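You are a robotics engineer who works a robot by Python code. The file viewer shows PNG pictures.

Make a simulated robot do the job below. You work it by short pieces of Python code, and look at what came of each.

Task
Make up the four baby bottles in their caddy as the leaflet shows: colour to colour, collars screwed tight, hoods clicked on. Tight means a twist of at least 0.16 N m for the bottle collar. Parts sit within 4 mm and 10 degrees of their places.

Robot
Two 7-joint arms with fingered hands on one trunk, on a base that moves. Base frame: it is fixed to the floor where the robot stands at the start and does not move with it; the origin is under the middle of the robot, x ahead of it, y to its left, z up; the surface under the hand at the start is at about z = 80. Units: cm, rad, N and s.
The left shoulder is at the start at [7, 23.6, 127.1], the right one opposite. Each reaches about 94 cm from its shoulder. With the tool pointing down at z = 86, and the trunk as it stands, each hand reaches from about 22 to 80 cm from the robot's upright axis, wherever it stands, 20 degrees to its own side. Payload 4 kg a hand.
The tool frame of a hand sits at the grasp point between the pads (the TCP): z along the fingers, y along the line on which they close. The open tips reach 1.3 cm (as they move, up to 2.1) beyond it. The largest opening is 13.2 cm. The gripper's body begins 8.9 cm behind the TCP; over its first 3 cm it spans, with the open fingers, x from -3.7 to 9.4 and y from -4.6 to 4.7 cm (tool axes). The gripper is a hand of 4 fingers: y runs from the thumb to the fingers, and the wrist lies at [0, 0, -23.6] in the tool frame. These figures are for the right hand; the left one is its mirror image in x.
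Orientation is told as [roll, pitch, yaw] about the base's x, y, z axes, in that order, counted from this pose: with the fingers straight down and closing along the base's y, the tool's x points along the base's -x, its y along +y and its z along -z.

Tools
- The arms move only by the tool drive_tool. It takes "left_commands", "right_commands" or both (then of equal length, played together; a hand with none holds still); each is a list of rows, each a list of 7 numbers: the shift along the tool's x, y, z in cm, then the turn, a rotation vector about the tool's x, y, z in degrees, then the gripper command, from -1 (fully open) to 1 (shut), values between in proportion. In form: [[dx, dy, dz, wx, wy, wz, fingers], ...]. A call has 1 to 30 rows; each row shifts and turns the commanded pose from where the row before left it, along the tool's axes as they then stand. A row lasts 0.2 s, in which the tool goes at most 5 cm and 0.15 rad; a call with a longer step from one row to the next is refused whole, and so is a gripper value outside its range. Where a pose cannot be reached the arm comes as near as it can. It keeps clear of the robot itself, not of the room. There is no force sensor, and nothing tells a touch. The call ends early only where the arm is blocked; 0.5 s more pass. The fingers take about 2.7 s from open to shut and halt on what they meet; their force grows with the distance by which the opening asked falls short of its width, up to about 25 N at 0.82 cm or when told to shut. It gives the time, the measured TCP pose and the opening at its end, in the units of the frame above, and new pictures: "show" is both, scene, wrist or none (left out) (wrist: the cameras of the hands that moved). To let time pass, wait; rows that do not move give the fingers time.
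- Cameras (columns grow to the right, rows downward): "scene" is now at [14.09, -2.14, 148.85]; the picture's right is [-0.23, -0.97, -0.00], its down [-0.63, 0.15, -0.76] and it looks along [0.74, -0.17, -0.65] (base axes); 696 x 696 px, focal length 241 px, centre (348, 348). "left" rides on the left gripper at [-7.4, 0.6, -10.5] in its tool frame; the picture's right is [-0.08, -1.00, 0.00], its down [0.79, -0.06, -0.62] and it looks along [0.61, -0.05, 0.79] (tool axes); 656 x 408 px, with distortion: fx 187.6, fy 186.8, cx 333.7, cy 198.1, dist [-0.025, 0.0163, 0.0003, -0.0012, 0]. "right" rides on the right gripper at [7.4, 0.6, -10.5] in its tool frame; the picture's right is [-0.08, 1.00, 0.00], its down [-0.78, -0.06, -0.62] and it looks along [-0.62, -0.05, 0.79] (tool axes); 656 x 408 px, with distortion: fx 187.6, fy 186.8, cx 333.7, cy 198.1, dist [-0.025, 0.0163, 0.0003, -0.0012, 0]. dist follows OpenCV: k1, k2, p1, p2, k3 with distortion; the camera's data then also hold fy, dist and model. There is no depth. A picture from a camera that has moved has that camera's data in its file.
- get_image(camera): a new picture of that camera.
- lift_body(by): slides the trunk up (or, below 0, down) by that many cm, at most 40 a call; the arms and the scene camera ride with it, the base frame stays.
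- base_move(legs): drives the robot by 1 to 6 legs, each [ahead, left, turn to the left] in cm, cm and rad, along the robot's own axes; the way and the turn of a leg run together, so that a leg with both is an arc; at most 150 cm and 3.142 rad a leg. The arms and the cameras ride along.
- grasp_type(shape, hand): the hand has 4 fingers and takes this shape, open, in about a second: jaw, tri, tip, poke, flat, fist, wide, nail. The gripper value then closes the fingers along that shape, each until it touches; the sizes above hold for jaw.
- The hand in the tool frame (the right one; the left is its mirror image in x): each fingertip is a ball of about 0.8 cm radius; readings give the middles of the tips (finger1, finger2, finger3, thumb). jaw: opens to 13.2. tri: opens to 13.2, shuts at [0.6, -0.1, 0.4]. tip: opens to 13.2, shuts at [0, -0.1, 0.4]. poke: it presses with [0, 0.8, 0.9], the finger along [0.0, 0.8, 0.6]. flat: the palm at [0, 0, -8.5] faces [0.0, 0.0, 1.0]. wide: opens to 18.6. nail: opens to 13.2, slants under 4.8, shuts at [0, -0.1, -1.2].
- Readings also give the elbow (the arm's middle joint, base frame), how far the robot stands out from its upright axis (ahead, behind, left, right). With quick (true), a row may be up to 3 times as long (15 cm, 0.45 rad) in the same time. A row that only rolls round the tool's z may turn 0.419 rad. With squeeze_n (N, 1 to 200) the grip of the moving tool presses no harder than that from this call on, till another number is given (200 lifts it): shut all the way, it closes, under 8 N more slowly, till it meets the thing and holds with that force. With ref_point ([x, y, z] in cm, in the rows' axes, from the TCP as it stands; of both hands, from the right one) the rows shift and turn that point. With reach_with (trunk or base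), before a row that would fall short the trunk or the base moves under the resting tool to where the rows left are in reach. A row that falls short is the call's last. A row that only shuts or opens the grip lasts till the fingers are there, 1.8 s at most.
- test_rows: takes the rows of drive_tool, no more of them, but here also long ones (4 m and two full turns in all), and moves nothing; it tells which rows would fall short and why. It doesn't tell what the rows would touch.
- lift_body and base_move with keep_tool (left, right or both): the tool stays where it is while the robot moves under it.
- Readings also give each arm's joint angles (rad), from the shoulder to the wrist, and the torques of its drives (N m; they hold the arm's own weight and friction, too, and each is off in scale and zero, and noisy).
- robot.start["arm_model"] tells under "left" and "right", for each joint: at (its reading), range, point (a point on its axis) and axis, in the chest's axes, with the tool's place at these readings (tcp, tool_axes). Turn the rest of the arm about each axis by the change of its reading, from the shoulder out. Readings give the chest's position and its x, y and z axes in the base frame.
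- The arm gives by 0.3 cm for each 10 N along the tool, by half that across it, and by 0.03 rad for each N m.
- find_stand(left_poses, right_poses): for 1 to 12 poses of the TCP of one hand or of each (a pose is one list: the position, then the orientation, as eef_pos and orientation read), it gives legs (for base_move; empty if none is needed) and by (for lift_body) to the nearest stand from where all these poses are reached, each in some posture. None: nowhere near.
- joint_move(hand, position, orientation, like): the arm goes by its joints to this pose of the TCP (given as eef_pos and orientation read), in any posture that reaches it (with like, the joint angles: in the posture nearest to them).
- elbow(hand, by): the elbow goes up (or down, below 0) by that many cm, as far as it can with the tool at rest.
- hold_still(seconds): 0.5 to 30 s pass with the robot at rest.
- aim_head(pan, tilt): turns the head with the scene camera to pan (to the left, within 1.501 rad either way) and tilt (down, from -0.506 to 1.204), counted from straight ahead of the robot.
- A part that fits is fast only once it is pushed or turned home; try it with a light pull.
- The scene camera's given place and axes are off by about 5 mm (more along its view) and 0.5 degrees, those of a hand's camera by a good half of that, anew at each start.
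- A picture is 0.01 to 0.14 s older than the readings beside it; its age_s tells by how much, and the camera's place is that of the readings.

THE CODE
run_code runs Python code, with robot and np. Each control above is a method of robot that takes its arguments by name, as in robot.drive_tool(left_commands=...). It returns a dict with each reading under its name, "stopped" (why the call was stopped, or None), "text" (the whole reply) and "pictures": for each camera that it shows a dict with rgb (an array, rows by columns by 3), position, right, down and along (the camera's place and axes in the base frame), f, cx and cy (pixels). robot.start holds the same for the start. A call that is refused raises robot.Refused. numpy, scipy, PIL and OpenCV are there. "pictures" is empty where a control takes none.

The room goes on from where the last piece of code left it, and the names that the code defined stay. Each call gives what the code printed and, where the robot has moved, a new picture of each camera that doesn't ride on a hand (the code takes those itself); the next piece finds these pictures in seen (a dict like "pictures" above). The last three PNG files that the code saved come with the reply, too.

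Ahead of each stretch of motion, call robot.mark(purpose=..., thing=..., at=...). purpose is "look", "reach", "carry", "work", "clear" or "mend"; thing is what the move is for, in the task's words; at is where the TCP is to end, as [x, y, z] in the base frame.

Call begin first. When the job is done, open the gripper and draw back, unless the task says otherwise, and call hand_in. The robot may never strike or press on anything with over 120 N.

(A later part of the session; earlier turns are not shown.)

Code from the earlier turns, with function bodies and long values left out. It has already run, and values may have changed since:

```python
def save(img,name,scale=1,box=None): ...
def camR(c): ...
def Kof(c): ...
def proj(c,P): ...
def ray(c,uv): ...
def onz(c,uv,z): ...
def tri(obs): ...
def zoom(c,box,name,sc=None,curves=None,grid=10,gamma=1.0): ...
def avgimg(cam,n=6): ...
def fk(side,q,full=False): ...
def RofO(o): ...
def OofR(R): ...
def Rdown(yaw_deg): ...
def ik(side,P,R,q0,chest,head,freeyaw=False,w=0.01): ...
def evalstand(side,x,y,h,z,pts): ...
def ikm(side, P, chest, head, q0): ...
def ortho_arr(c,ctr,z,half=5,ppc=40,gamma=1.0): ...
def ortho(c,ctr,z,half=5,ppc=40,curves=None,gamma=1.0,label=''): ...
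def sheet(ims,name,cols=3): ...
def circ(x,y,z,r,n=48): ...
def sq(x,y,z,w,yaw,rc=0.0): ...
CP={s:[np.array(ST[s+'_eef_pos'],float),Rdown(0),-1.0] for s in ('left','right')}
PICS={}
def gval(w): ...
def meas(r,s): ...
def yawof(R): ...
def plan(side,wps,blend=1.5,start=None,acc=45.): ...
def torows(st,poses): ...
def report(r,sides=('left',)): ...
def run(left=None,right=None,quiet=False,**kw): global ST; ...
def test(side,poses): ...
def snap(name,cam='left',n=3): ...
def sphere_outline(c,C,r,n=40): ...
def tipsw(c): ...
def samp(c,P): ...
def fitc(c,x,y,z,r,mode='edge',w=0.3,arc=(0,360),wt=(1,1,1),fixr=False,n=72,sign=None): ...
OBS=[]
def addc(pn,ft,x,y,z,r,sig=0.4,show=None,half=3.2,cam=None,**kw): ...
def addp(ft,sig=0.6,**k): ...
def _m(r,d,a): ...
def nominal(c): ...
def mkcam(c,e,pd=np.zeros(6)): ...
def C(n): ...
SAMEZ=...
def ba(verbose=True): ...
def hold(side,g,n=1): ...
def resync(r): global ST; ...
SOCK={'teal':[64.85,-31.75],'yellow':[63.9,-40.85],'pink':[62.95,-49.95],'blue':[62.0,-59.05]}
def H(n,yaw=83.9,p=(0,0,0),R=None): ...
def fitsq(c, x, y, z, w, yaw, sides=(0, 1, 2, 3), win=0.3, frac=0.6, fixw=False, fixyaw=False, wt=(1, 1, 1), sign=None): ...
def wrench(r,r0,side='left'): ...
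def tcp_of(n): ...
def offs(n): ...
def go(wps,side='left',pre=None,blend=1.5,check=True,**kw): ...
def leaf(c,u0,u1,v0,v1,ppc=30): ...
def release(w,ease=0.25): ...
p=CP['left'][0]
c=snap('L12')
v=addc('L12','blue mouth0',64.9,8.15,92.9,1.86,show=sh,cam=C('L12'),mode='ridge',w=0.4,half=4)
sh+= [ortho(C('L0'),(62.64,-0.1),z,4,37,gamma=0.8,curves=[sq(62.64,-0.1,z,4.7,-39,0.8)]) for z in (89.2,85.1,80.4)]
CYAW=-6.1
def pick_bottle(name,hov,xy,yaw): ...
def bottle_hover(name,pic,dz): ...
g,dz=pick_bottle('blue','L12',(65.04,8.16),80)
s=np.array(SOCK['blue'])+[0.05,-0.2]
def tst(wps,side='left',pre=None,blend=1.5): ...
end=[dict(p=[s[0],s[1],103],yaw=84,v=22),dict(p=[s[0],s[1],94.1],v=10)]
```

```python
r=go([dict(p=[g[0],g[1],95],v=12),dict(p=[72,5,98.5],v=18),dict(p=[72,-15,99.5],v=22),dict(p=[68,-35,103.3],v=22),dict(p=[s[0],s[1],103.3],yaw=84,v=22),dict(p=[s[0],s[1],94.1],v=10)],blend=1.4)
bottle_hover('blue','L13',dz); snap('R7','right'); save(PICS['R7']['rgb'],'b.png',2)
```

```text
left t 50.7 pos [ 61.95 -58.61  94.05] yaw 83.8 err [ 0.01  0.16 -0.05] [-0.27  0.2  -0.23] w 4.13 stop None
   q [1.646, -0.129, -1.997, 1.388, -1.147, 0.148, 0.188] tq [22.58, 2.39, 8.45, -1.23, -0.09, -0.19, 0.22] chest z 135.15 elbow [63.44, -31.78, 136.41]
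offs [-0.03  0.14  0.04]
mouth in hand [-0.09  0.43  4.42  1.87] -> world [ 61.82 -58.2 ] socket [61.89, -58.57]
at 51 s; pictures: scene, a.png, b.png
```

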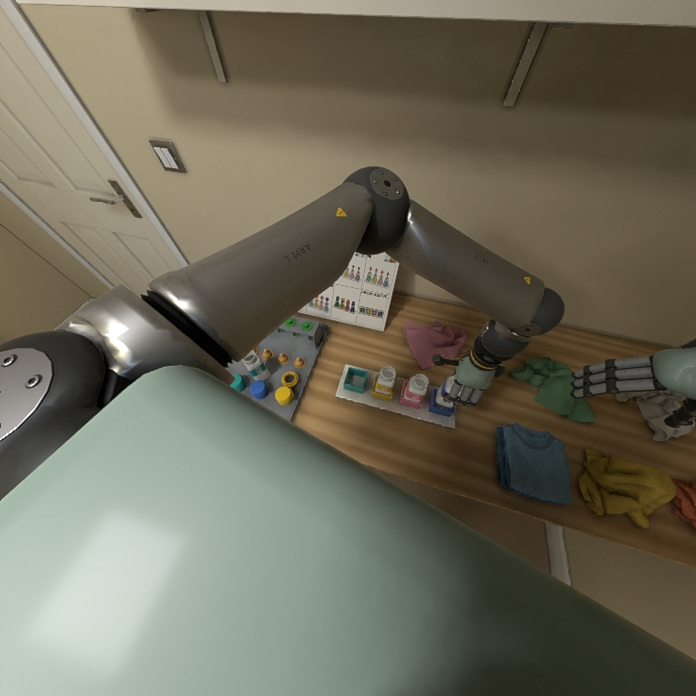

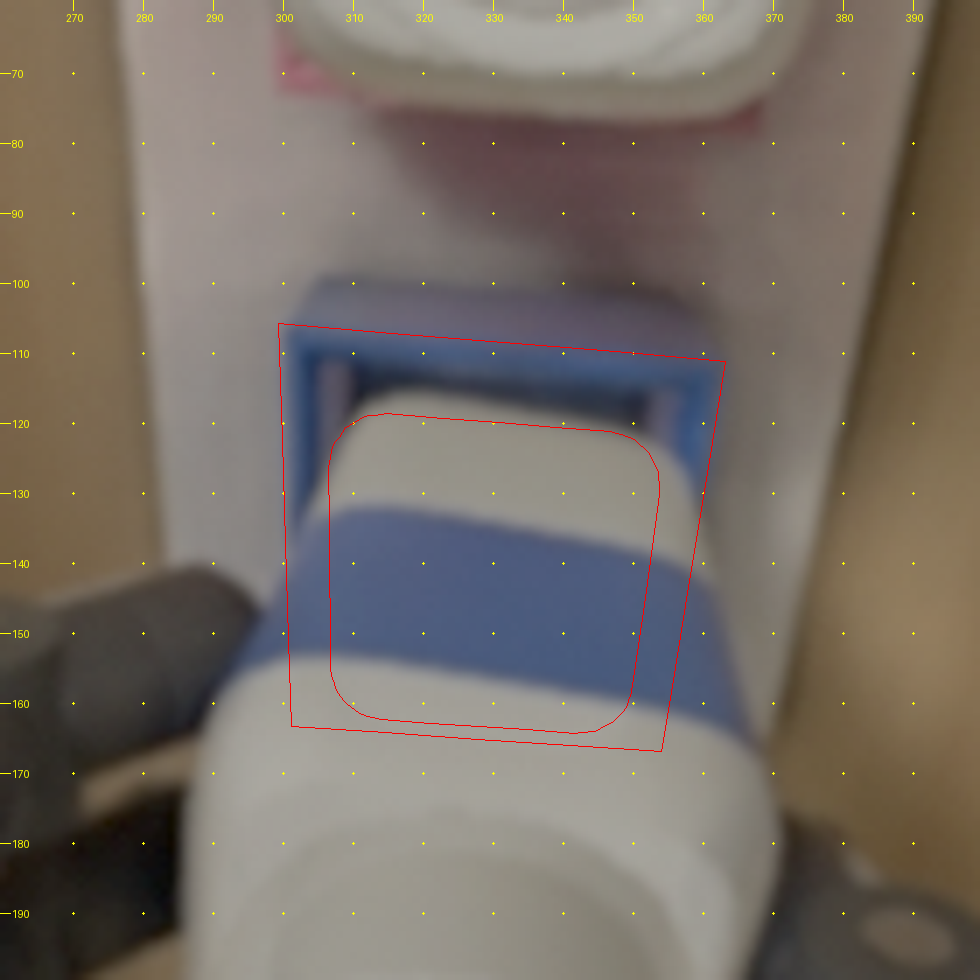

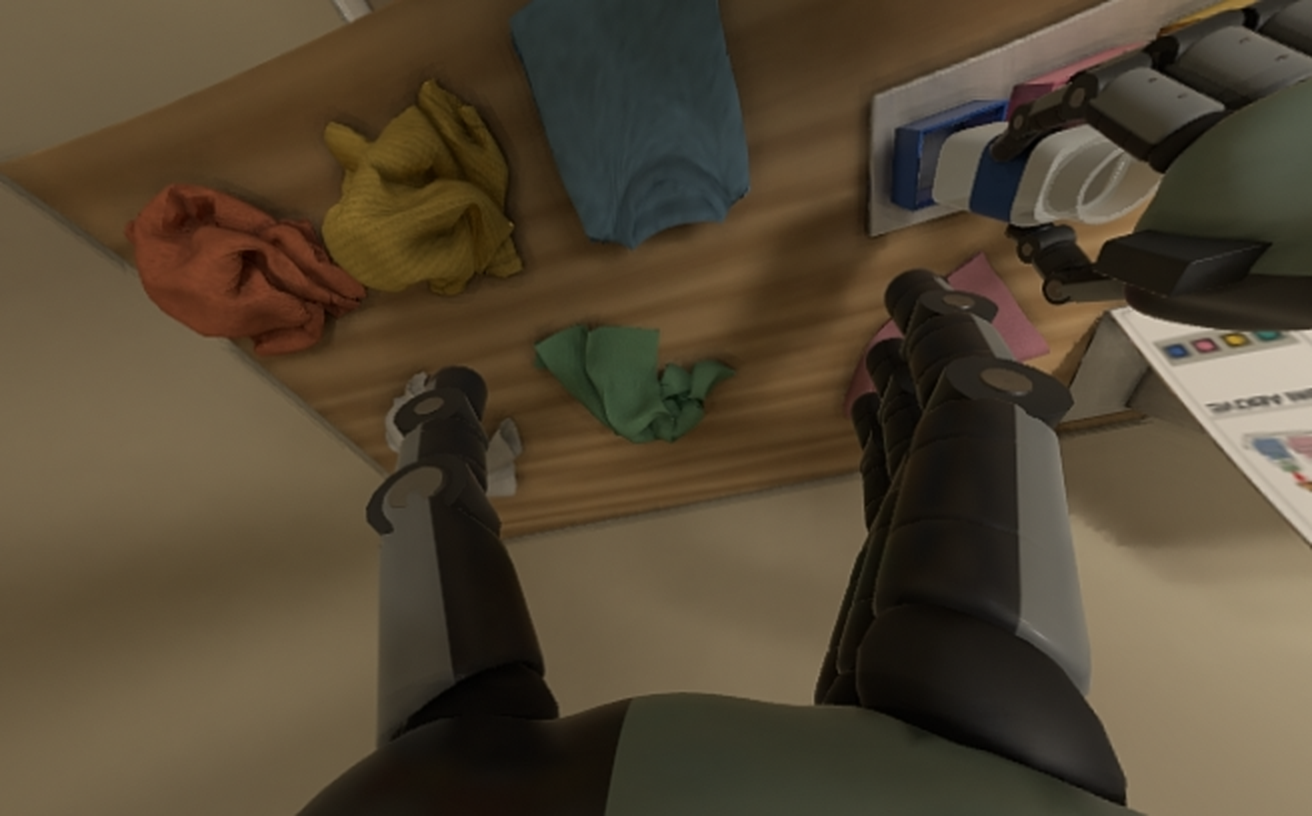

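```python
def bottle_pose(pic,dz,name):
    c=C(pic); t=tcp_of(pic); z0=t[2]-dz; out=[]; sh=[]
    m,e=fitc(c,t[0],t[1],z0+12.5,1.85,mode='ridge',w=0.5)
    for h in (4.7,8.85,0.0):
        v,e=fitsq(c,m[0],m[1],z0+h,4.7,CYAW,sides=(1,),fixw=True,win=0.35,frac=0.55); out.append(v); sh.append(ortho(c,m[:2],z0+h,3.5,55,curves=[sq(*v,0.8),sq(*SOCK[name],z0+h,5.1,CYAW)],gamma=0.6))
    sheet(sh,'b.png'); print('mouth',m,'\nedges',np.array(out)); return m,np.array(out)
bottle_pose('L13',dz,'blue'); 
print(fitsq(C('L13'),*SOCK['blue'],85,6.3,CYAW,sides=(1,),fixw=True,sign=(0,0,1)))
```

```text
mouth [ 61.83 -58.18  98.56   1.88] 
edges [[ 61.8  -58.31  90.76   4.7  -11.82]
 [ 61.83 -58.17  94.91   4.7  -12.13]
 [ 61.8  -58.35  86.06   4.7  -11.22]]
(array([ 61.89, -58.56,  85.  ,   6.3 ,  -5.73]), np.float64(0.002677138673594648))
at 51 s; pictures: b.png
```

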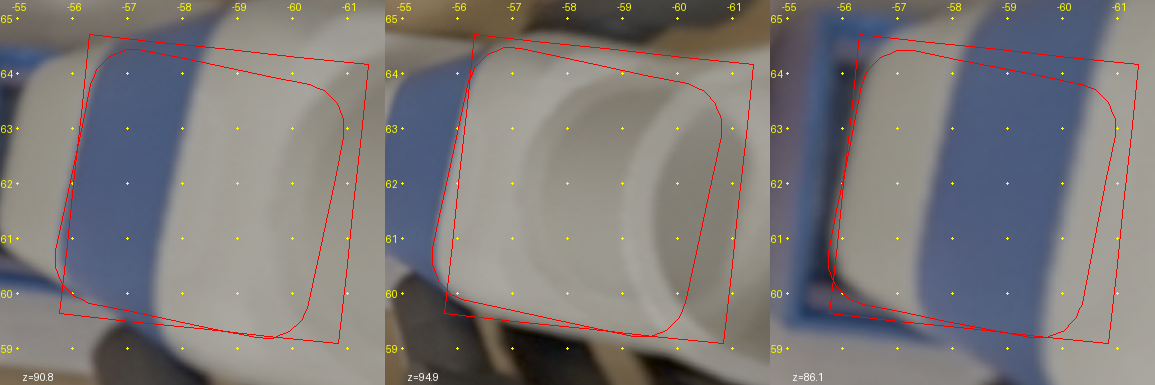

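```python
p=CP['left'][0]+[0.0,-0.28,0]
r0=go([dict(p=[p[0],p[1],93.5],yaw=89.6,v=4),dict(p=[p[0],p[1],89.4],v=6)],blend=0.2)
r=go([dict(p=[p[0],p[1],88.68],v=2)]); print(wrench(r,r0))
snap('L14'); zoom(C('L14'),(240,60,420,270),'a.png',gamma=0.6)
```

```text
left t 52.2 pos [ 61.79 -59.04  89.49] yaw 89.8 err [-0.15  0.01  0.09] [-0.46  0.12  0.18] w 4.16 stop None
   q [1.58, -0.166, -2.059, 1.314, -1.087, 0.122, 0.271] tq [23.35, 0.99, 7.3, -1.9, 0.04, -0.51, 0.13] chest z 134.56 elbow [62.6, -32.79, 133.36]
left t 53.1 pos [ 61.89 -58.96  89.01] yaw 90.0 err [-0.05  0.09  0.33] [-0.4   0.06  0.35] w 4.16 stop None
   q [1.569, -0.169, -2.066, 1.302, -1.082, 0.119, 0.264] tq [20.48, 0.47, 6.74, -1.32, 0.09, -0.3, 0.16] chest z 134.57 elbow [62.7, -32.93, 133.07]
[-1.3  -0.32 -4.42  0.09 -0.08  0.03]
at 53 s; pictures: scene, a.png
```

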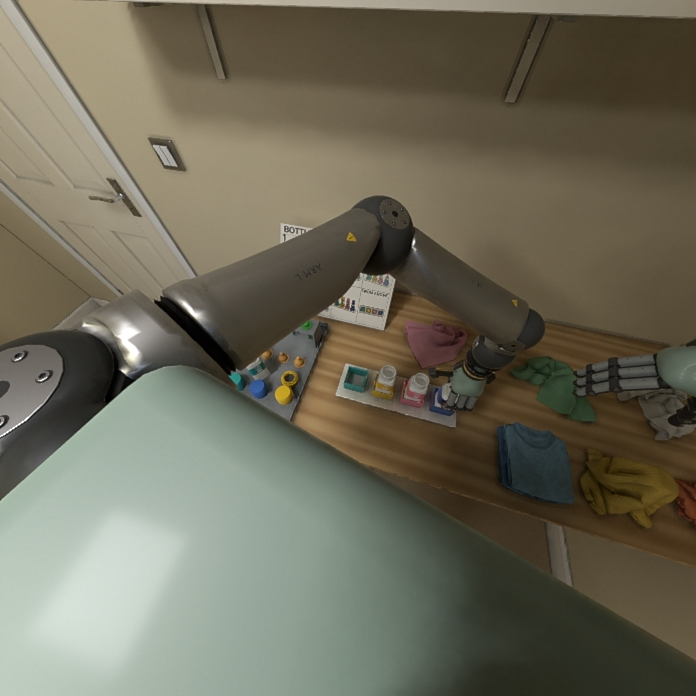

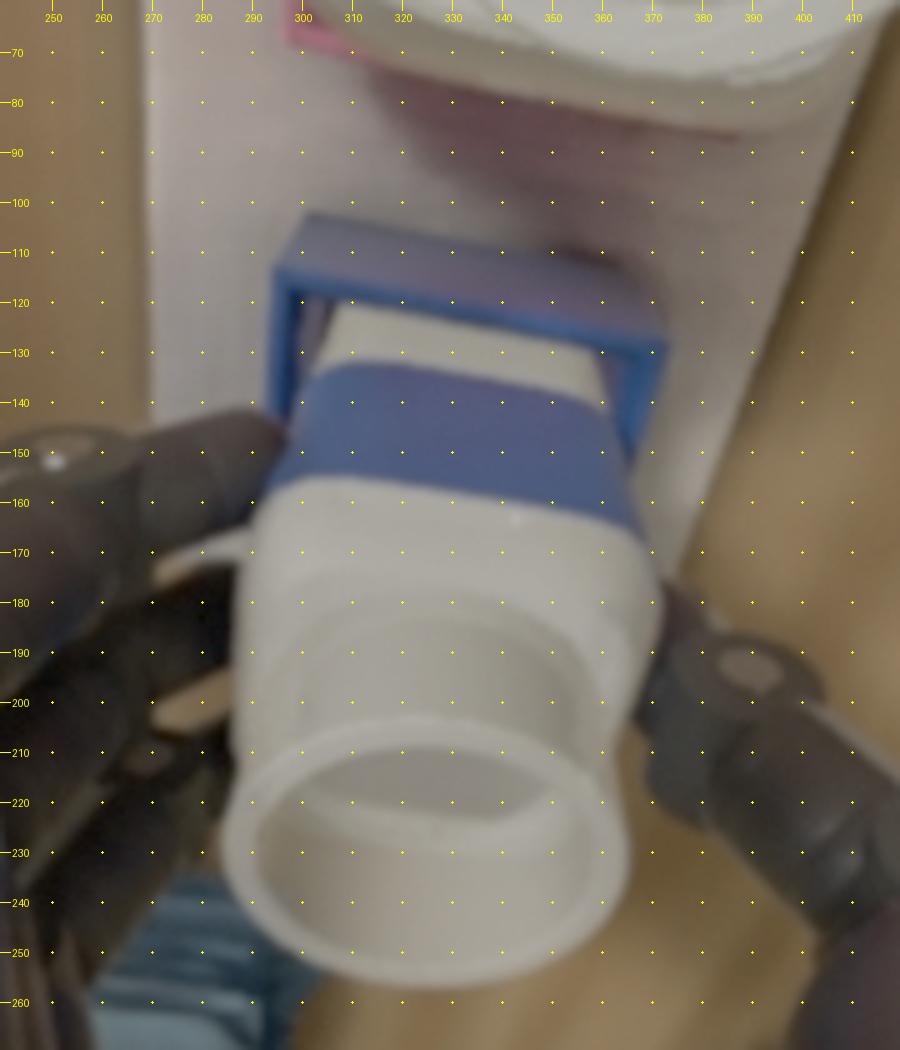

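```python
robot.mark(purpose='reach',thing='teal bottle',at=[62.75,0,88.5])
p=CP['left'][0]
r=go([dict(p=[p[0],p[1],98],v=14),dict(p=[68,-22,98],yaw=122,v=22,g=gval(7.5)),dict(p=[62.9,-0.2,96.6],yaw=141,v=20)],pre=release(6.8),blend=1.8)
c=snap('L15'); snap('S7','scene'); snap('R8','right'); save(c['rgb'],'a.png',2)
sh=[]
v=addc('L15','teal mouth0',62.7,0,92.9,1.86,show=sh,cam=C('L15'),mode='ridge',w=0.4,half=4)
for z in (89.25,85.1,80.4):
    f,e=fitsq(C('L15'),v[0],v[1],z,4.7,51,sides=(1,),fixw=True,win=0.3,frac=0.55); print(f,e)
    sh.append(ortho(C('L15'),v[:2],z,4,37,gamma=0.8,curves=[sq(*f,0.8)]))
sheet(sh,'b.png',4); print(offs('L15'))
```

```text
left t 59.0 pos [62.83  0.19 96.5 ] yaw -219.2 err [-0.07  0.39 -0.1 ] [-0.53  0.35 -0.17] w 7.4 stop None
   q [1.765, 1.726, -1.983, 2.217, -1.403, -0.15, 0.133] tq [7.25, -2.37, 7.83, 1.29, -0.15, -0.2, 0.21] chest z 134.59 elbow [42.91, 19.89, 132.83]
L15 teal mouth0 [62.63 -0.06 92.9   1.87] 0.002
[62.56 -0.   89.25  4.7  50.45] 0.008589533434319119
[62.61 -0.05 85.1   4.7  50.3 ] 0.013854961822818535
[62.59 -0.03 80.4   4.7  51.43] 0.0004334716211640277
[-0.13  0.36 -0.06]
at 59 s; pictures: scene, a.png, b.png
```

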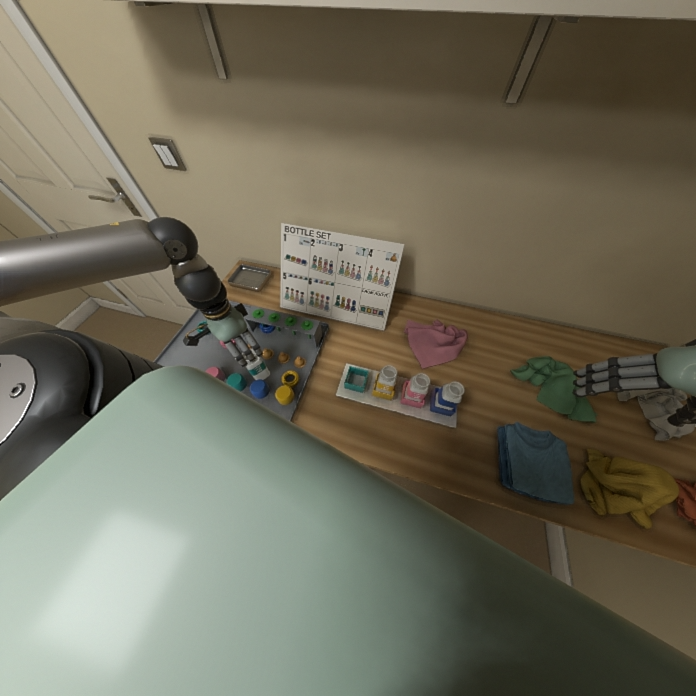

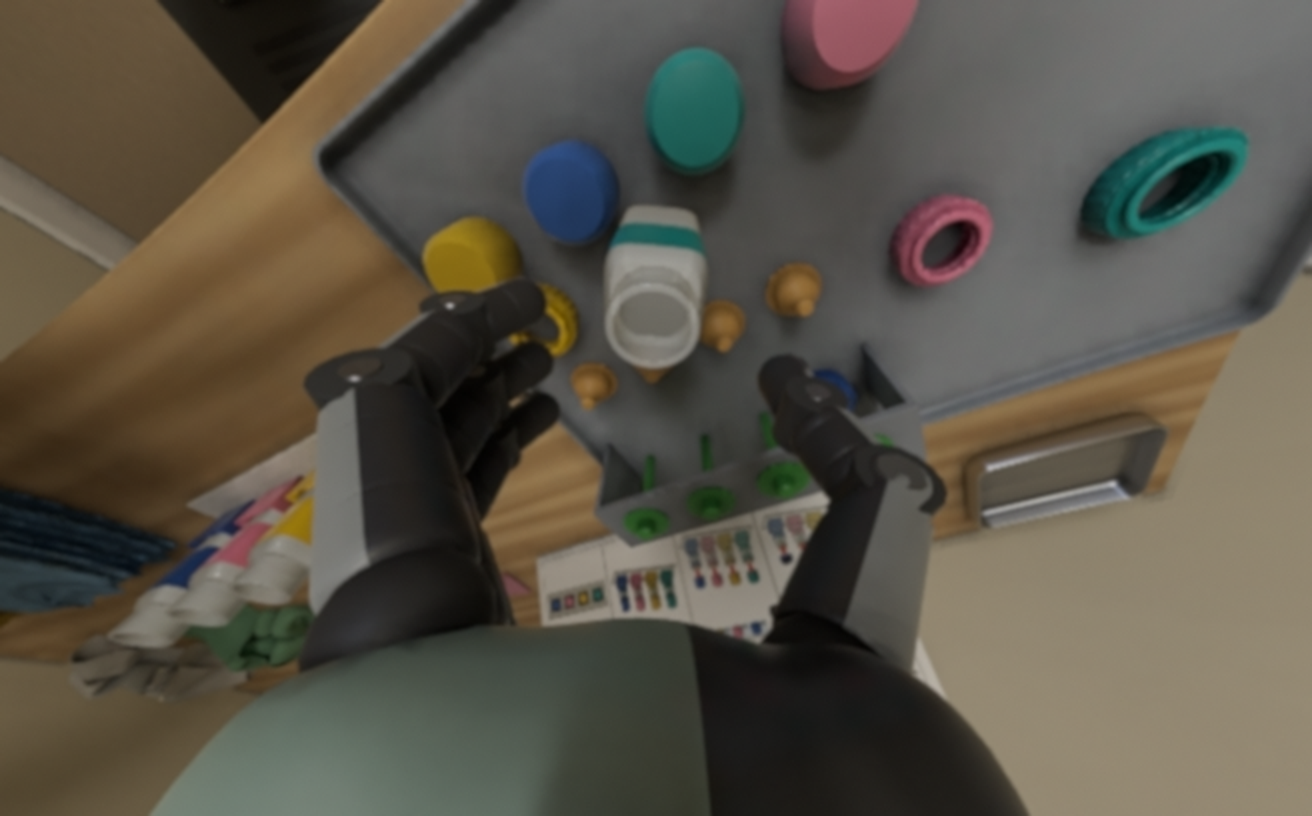

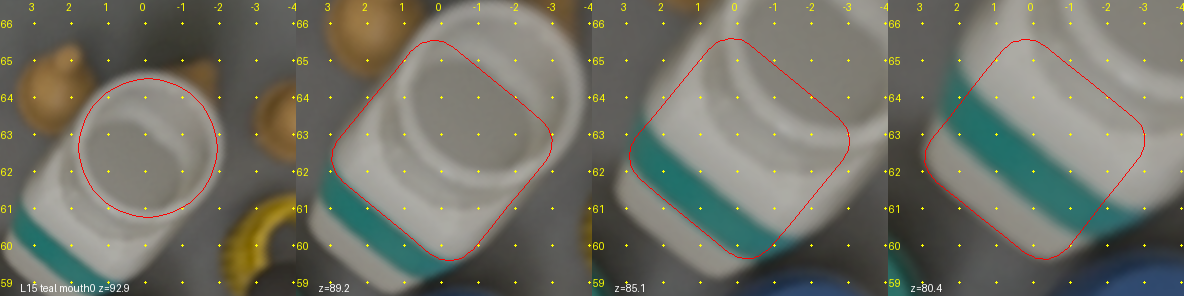

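```python
g,dz=pick_bottle('teal','L15',(62.63,-0.06),140.7)
robot.mark(purpose='carry',thing='teal bottle',at=SOCK['teal']+[88.9])
s=np.array(SOCK['teal'])+[0.05,-0.25]
r=go([dict(p=[g[0],g[1],95.5],v=12),dict(p=[66,-15,96],yaw=112,v=20),dict(p=[s[0],s[1],96],yaw=84,v=20),dict(p=[s[0],s[1],94.1],v=8)],blend=1.0)
bottle_hover('teal','L16',dz); bottle_pose('L16',dz,'teal')
```

```text
left t 62.5 pos [62.65 -0.37 88.42] yaw -219.2 err [-0.11  0.05 -0.14] [-0.44  0.28  0.13] w 4.37 stop None
   q [1.593, 1.618, -2.136, 2.103, -1.086, -0.262, 0.07] tq [7.67, 0.23, 7.3, 1.72, -0.04, -0.2, 0.19] chest z 134.6 elbow [45.83, 18.97, 132.88]
[[-2.31, 2.81, 0.53], [-0.07, 3.01, 0.51], [2.31, 2.83, 0.49], [0.04, -3.23, 0.25]]
tcp [62.57 -0.36 88.39]
left t 66.4 pos [ 64.85 -31.59  93.99] yaw 84.1 err [ 0.    0.31 -0.11] [-0.47 -0.07  0.11] w 4.27 stop None
   q [1.639, 0.663, -1.995, 2.077, -1.199, -0.14, 0.037] tq [20.17, 1.29, 7.85, 1.03, 0.0, -0.08, 0.13] chest z 135.13 elbow [67.43, -5.26, 135.61]
offs [-0.1   0.22 -0.05]
mouth in hand [0.03 0.07 4.51 1.83] -> world [ 64.77 -31.61] socket [64.8, -31.65]
mouth [ 64.76 -31.57  98.55   1.84] 
edges [[ 64.75 -31.73  90.75   4.7   -6.56]
 [ 64.76 -31.62  94.9    4.7   -6.82]
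 [ 64.75 -31.75  86.05   4.7   -6.06]]
at 66 s; pictures: scene, a.png, b.png
```

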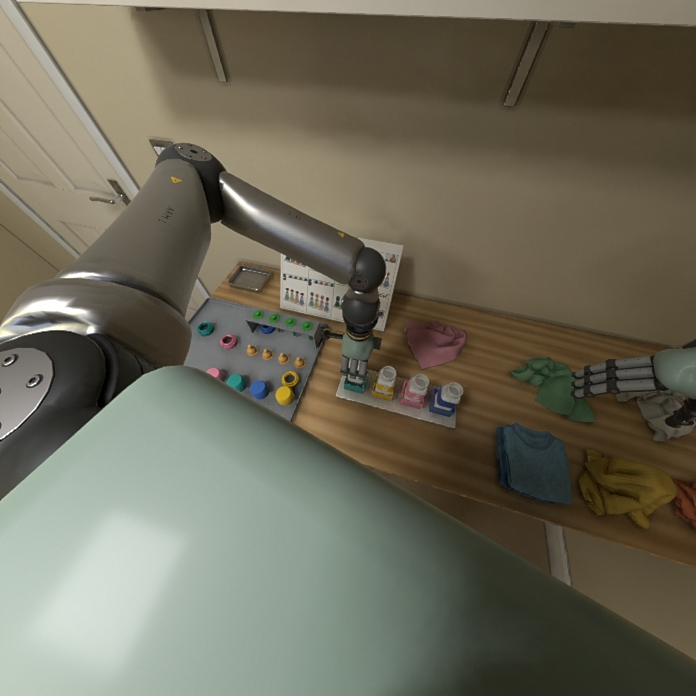

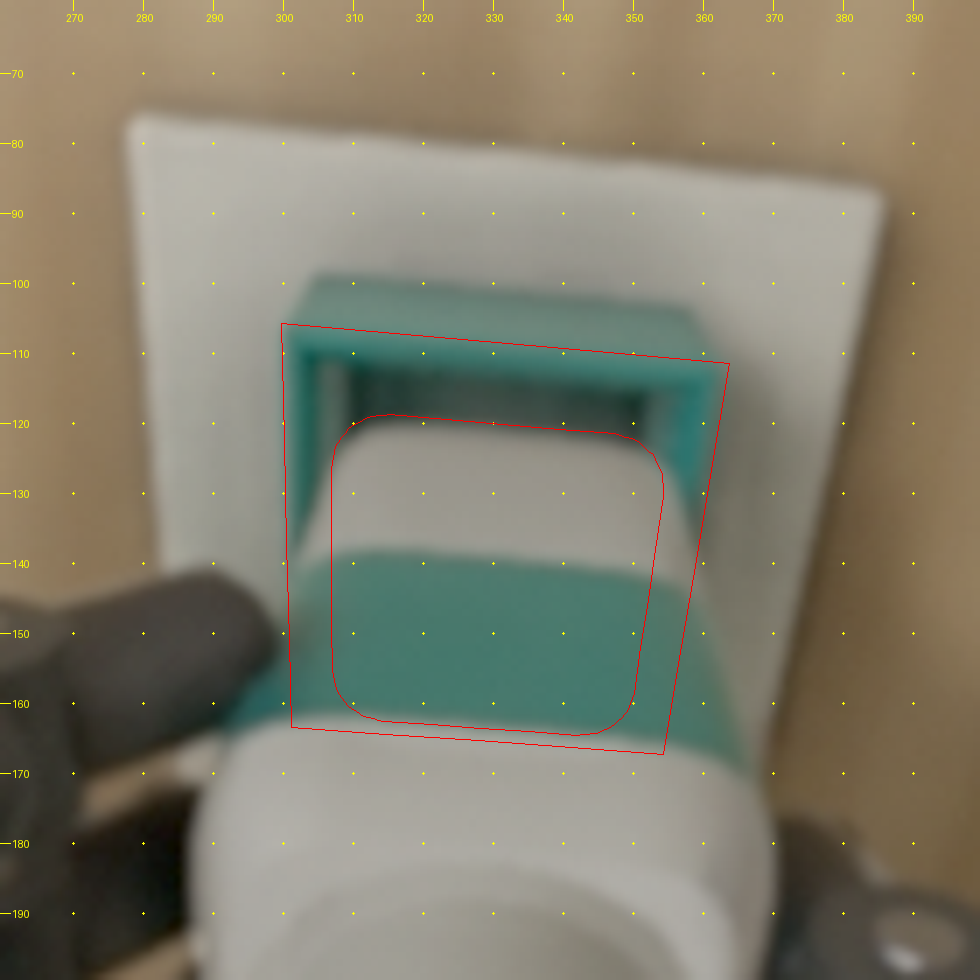

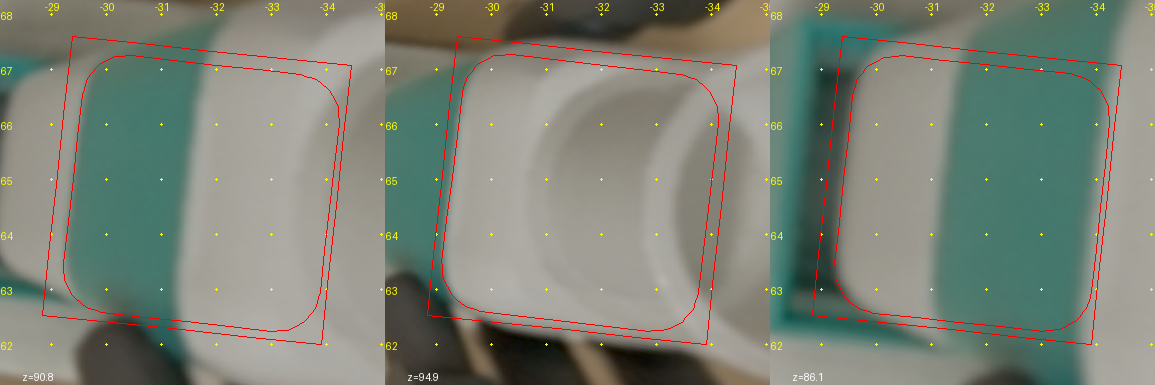

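```python
p=CP['left'][0]+[0.0,0.03,0]
r0=go([dict(p=[p[0],p[1],89.35],v=6)],blend=0.2)
r=go([dict(p=[p[0],p[1],88.68],v=2)]); print(wrench(r,r0))
snap('L17')
addp('plate NL',L16=(277.5,76)); addp('plate FL',L16=(386.3,86.5))
VENT={1:[81.35,5.3],2:[80.7,-0.8],3:[80.1,-6.85],4:[79.45,-12.9]}
sh=[]
for pn,ks in (('L1',(3,4)),('L8',(1,2,3,4)),('L12',(1,2)),('L15',(2,3,4)),('S5',(1,2,3,4)),('S0',(3,4)),('L3',(4,))):
    for k in ks: addc(pn,'vent%d'%k,*VENT[k],88.8,1.9,show=sh,cam=C(pn),sign=(0,1,0),w=0.5,half=3,sig=0.6)
sheet(sh,'a.png',5)
```

```text
left t 67.8 pos [ 64.72 -31.69  89.13] yaw 84.1 err [-0.13  0.18 -0.22] [-0.41 -0.07  0.11] w 4.27 stop None
   q [1.539, 0.637, -2.03, 1.997, -1.131, -0.22, -0.024] tq [20.04, 1.51, 7.82, 1.71, 0.08, -0.21, 0.15] chest z 135.13 elbow [67.6, -5.95, 132.45]
left t 68.5 pos [ 64.83 -31.75  88.84] yaw 84.1 err [-0.02  0.12  0.16] [-0.58 -0.05  0.11] w 4.29 stop None
   q [1.531, 0.635, -2.032, 1.986, -1.124, -0.223, -0.033] tq [16.36, 0.14, 6.3, 1.08, 0.44, -0.01, 0.1] chest z 135.16 elbow [67.54, -6.09, 132.63]
[ 0.21 -2.9  -9.57  0.49  0.24 -0.05]
L1 vent3 [80.03 -6.9  88.8   2.08] 0.038
L1 vent4 [ 79.36 -12.91  88.8    2.08] 0.038
L8 vent1 [80.95  4.9  88.8   2.04] 0.035
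L8 vent2 [80.29 -1.1  88.8   2.06] 0.053
L8 vent3 [79.62 -7.12 88.8   2.02] 0.056
L8 vent4 [ 79.   -13.12  88.8    2.06] 0.113
L12 vent1 [81.08  4.98 88.8   2.05] 0.022
L12 vent2 [80.42 -1.01 88.8   2.05] 0.026
L15 vent2 [80.37 -0.85 88.8   2.04] 0.041
L15 vent3 [79.67 -6.84 88.8   2.03] 0.041
L15 vent4 [ 79.   -12.83  88.8    2.04] 0.060
S5 vent1 [81.32  5.43 88.8   2.01] 0.029
S5 vent2 [80.62 -0.6  88.8   2.  ] 0.013
S5 vent3 [79.96 -6.64 88.8   1.98] 0.026
S5 vent4 [ 79.25 -12.62  88.8    2.  ] 0.027
S0 vent3 [79.95 -6.84 88.8   2.01] 0.036
S0 vent4 [ 79.34 -12.87  88.8    1.98] 0.055
L3 vent4 [ 79.34 -12.89  88.8    2.09] 0.039
at 69 s; pictures: scene, a.png
```

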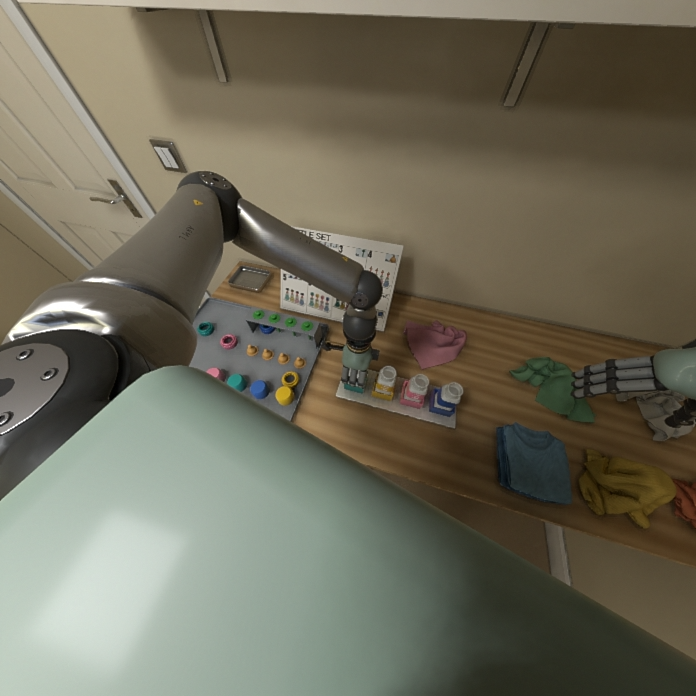

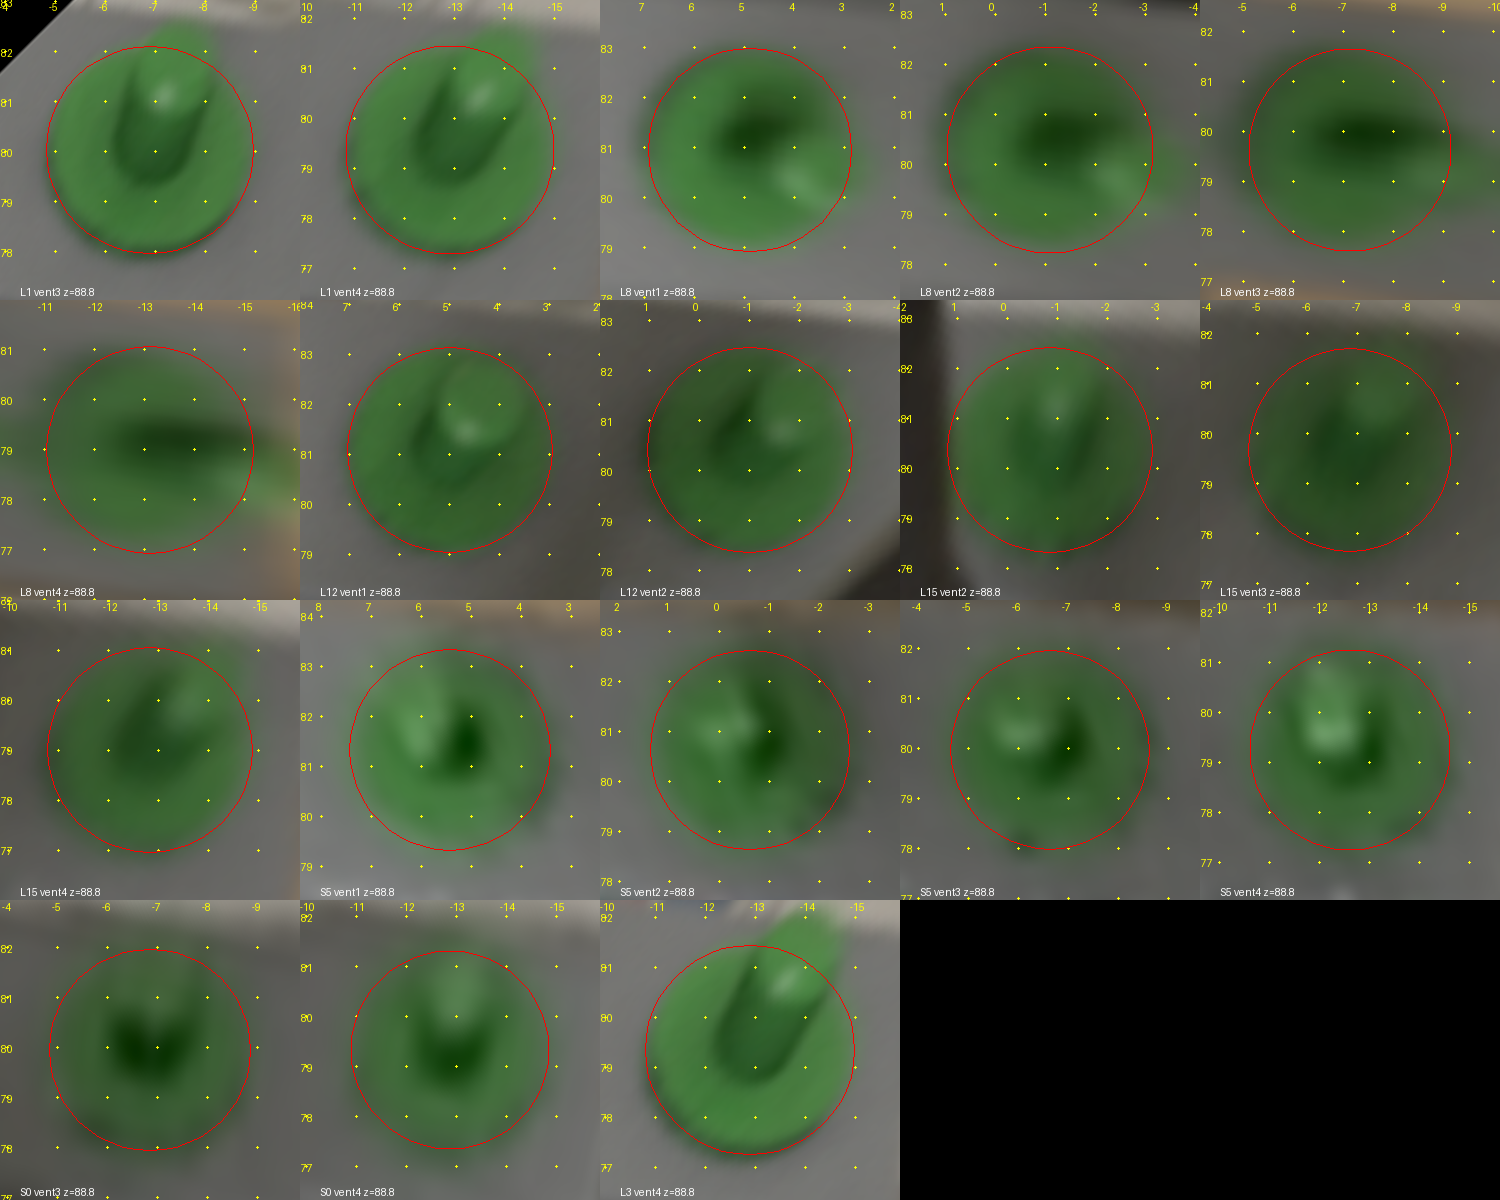

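```python
sh=[]
HOOD={'pink':[58.6,13.6],'teal':[57.8,5.7],'blue':[57.0,-2.3],'yellow':[56.3,-10.6]}
COL={'teal':[77.0,26.9],'pink':[73.0,15.8],'yellow':[62.1,-10.55],'blue':[81.3,4.2]}
for pn,ks in (('L0',('pink','teal','blue','yellow')),('L12',('pink','teal')),('L15',('teal','blue','yellow')),('L2',('blue',)),('L1',('blue',))):
    for k in ks:
        sh.append(ortho(C(pn),HOOD[k],84.7,3.5,42,gamma=0.7,label=pn,curves=[circ(*HOOD[k],84.7,2.1)]))
for pn,ks in (('L8',('teal',)),('L9',('teal',)),('L12',('pink','blue')),('L15',('teal','pink')),('L2',('yellow',)),('L0',('yellow',)),('L12g',('pink',))):
    for k in ks:
        sh.append(ortho(C(pn),COL[k],83.0,3.5,42,gamma=0.7,label=pn,curves=[circ(*COL[k],83,1.62)]))
sheet(sh,'a.png',5)
```

```text
at 69 s; pictures: a.png
```

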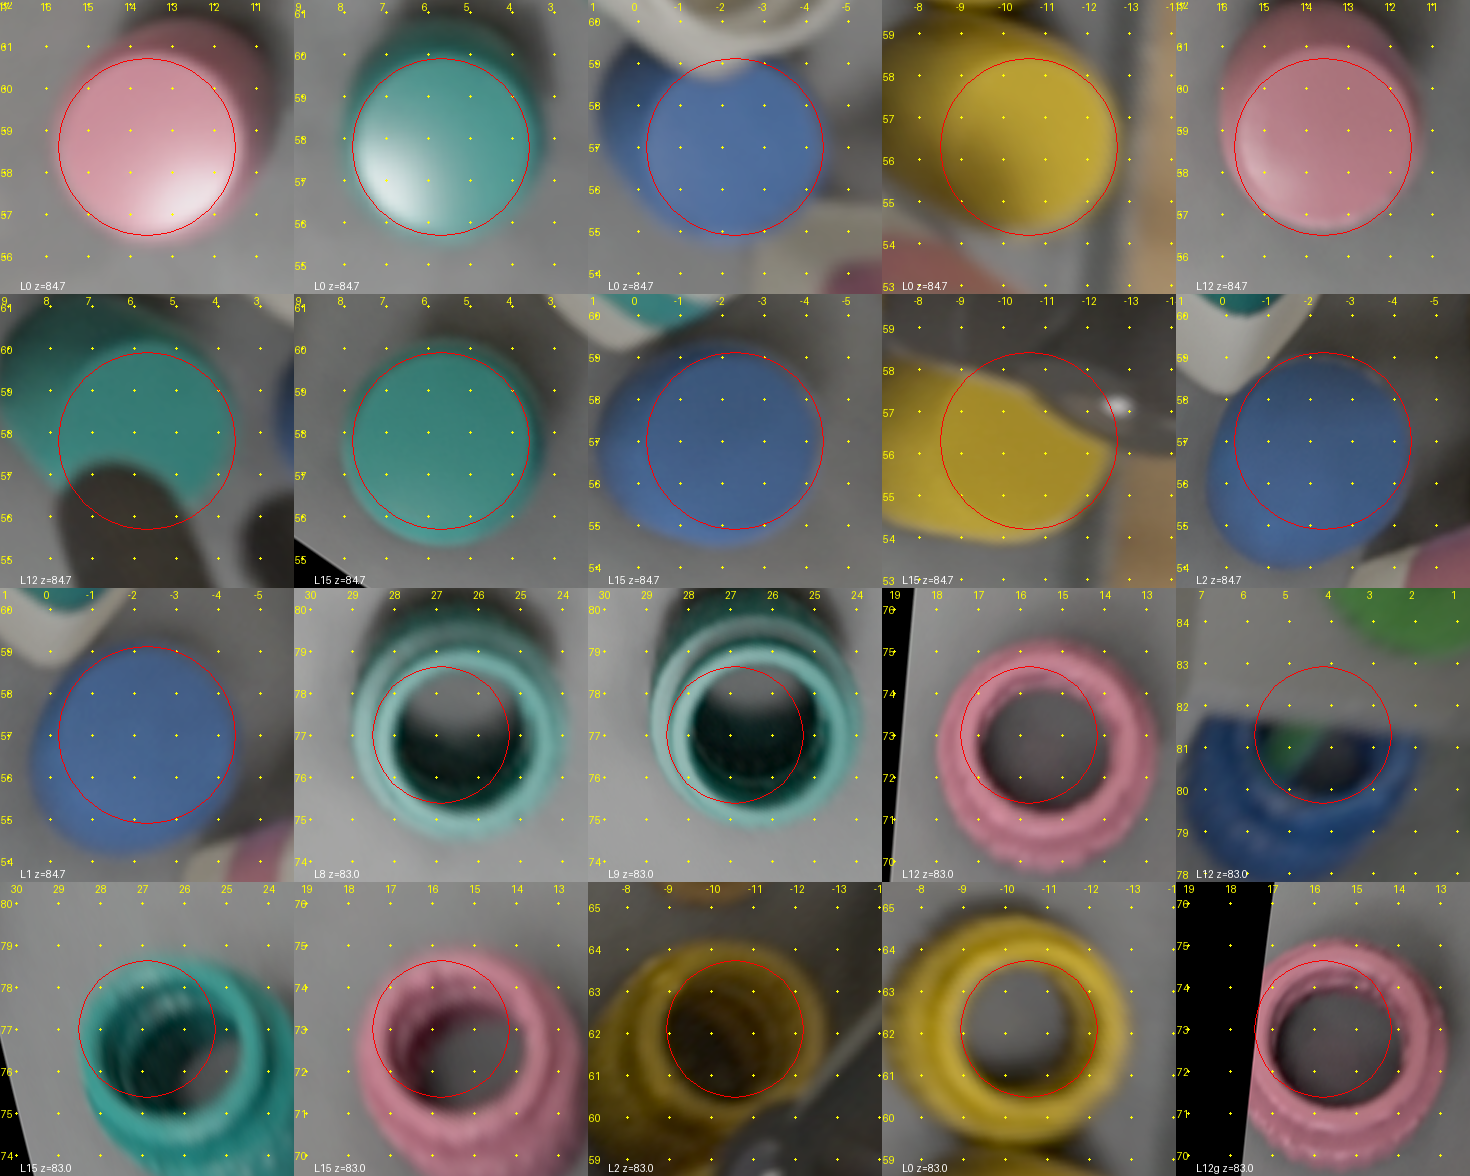

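```python
sh=[]
for pn,k,x,y in (('L8','teal',76.75,26.4),('L9','teal',77.0,26.4),('L15','teal',76.6,26.3),('L12','pink',72.75,15.45),('L15','pink',72.6,15.35),('L12g','pink',72.75,15.4),('L2','yellow',62.05,-10.55)):
    addc(pn,('ycollar0' if k=='yellow' else k+' collar0'),x,y,83.0,1.62,show=sh,cam=C(pn),sign=(1,0,0),w=0.2,half=3,sig=0.7)
for pn in ('R8','S7'): 
    for k in (('blue','pink') if pn=='R8' else ('blue','pink','yellow')): addc(pn,k+' mouth1',*SOCK[k],93.4,1.86,show=sh,cam=C(pn),mode='ridge',w=0.4,half=3)
sheet(sh,'a.png',5)
SAMEZ[:]=[['pink mouth0','teal mouth0','blue mouth0','yellow mouth0'],['plate NL','plate NR','plate FL','teal bot NL'],['teal top FL','teal top NR','blue top NR'],['vent1','vent2','vent3','vent4'],['ycollar0','teal collar0','pink collar0'],['blue mouth1','pink mouth1','yellow mouth1']]
OBS[:]=[o for o in OBS if (o[0],o[1]) not in (('L1','teal top FL'),('L8','vent4'),('R0','yellow mouth0'),('R1','yellow mouth0'))]
ba()
zoom(C('L12g'),(360,90,640,300),'b.png',gamma=0.7)
zoom(C('L15g'),(250,130,520,330),'c.png',gamma=0.7)
```

```text
L8 teal collar0 [76.87 26.37 83.    1.71] 0.011
L9 teal collar0 [76.97 26.34 83.    1.72] 0.021
L15 teal collar0 [76.54 26.35 83.    1.67] 0.021
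L12 pink collar0 [72.82 15.39 83.    1.69] 0.022
L15 pink collar0 [72.63 15.44 83.    1.67] 0.020
L12g pink collar0 [72.78 15.43 83.    1.69] 0.011
L2 ycollar0 [ 61.98 -10.49  83.     1.68] 0.021
R8 blue mouth1 [ 61.65 -58.57  93.4    1.88] 0.011
R8 pink mouth1 [ 62.63 -49.62  93.4    1.88] 0.014
S7 blue mouth1 [ 61.76 -58.75  93.4    1.87] 0.013
S7 pink mouth1 [ 62.81 -49.78  93.4    1.88] 0.023
S7 yellow mouth1 [ 63.87 -40.75  93.4    1.89] 0.034
left [ 0.41  0.04 -0.44] [ 0.04 -0.01 -0.1 ] +- [0.06 0.14 0.17] [0.12 0.12 0.11]
right [-0.23 -0.27  0.22] [ 0.15  0.1  -0.25] +- [0.15 0.17 0.18] [0.21 0.16 0.15]
scene [ 0.   -0.07  1.  ] [ 0.26 -0.33  0.1 ] +- [0.31 0.32 0.27] [0.24 0.2  0.15]
   blue mouth0 [64.95  8.16 92.88] [0.05 0.05 0.22]
   blue mouth1 [ 61.54 -58.66  93.54] [0.17 0.15 0.27]
   blue top NR [ 58.33 -61.52  84.98] [0.19 0.3  0.26]
   leaflet BR [ 87.81 -39.09  80.47] [0.46 0.35 0.45]
   pink collar0 [72.8  15.41 82.85] [0.08 0.06 0.23]
   pink mouth0 [51.98 -6.24 92.89] [0.06 0.06 0.21]
   pink mouth1 [ 62.56 -49.74  93.54] [0.16 0.17 0.27]
   plate FL [ 71.16 -27.32  80.89] [0.11 0.1  0.26]
   plate NL [ 59.26 -26.02  80.88] [0.08 0.09 0.26]
   plate NR [ 55.18 -62.9   80.89] [0.16 0.27 0.26]
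   rack top FR [ 81.6  -16.54  88.71] [0.23 0.14 0.28]
   teal bot NL [ 62.05 -28.42  80.9 ] [0.09 0.13 0.26]
   teal collar0 [76.75 26.38 82.85] [0.09 0.07 0.23]
   teal mouth0 [62.65 -0.11 92.87] [0.05 0.05 0.21]
   teal top FL [ 68.14 -28.82  84.97] [0.1  0.15 0.26]
   teal top NR [ 61.32 -34.66  84.98] [0.11 0.16 0.26]
   teat4 tip [ 69.04 -11.77  83.87] [0.14 0.3  0.56]
   vent1 [80.86  5.07 89.  ] [0.09 0.09 0.23]
   vent2 [80.19 -0.89 89.  ] [0.09 0.09 0.23]
   vent3 [79.55 -6.83 89.01] [0.11 0.08 0.23]
   vent4 [ 78.89 -12.78  89.01] [0.13 0.1  0.23]
   ycollar0 [ 62.04 -10.63  82.85] [0.07 0.08 0.23]
   yellow mouth0 [85.72 21.2  92.88] [0.07 0.08 0.22]
{'L0': 0.37, 'L1': 0.27, 'L12': 0.14, 'L12g': 0.07, 'L15': 0.16, 'L16': 0.06, 'L2': 0.08, 'L3': 0.05, 'L8': 0.09, 'L9': 0.17, 'R0': 0.3, 'R5': 0.04, 'R8': 0.05, 'S0': 0.36, 'S1': 0.05, 'S2': 0.07, 'S5': 0.09, 'S7': 0.06}
big []
at 69 s; pictures: a.png, b.png, c.png
```

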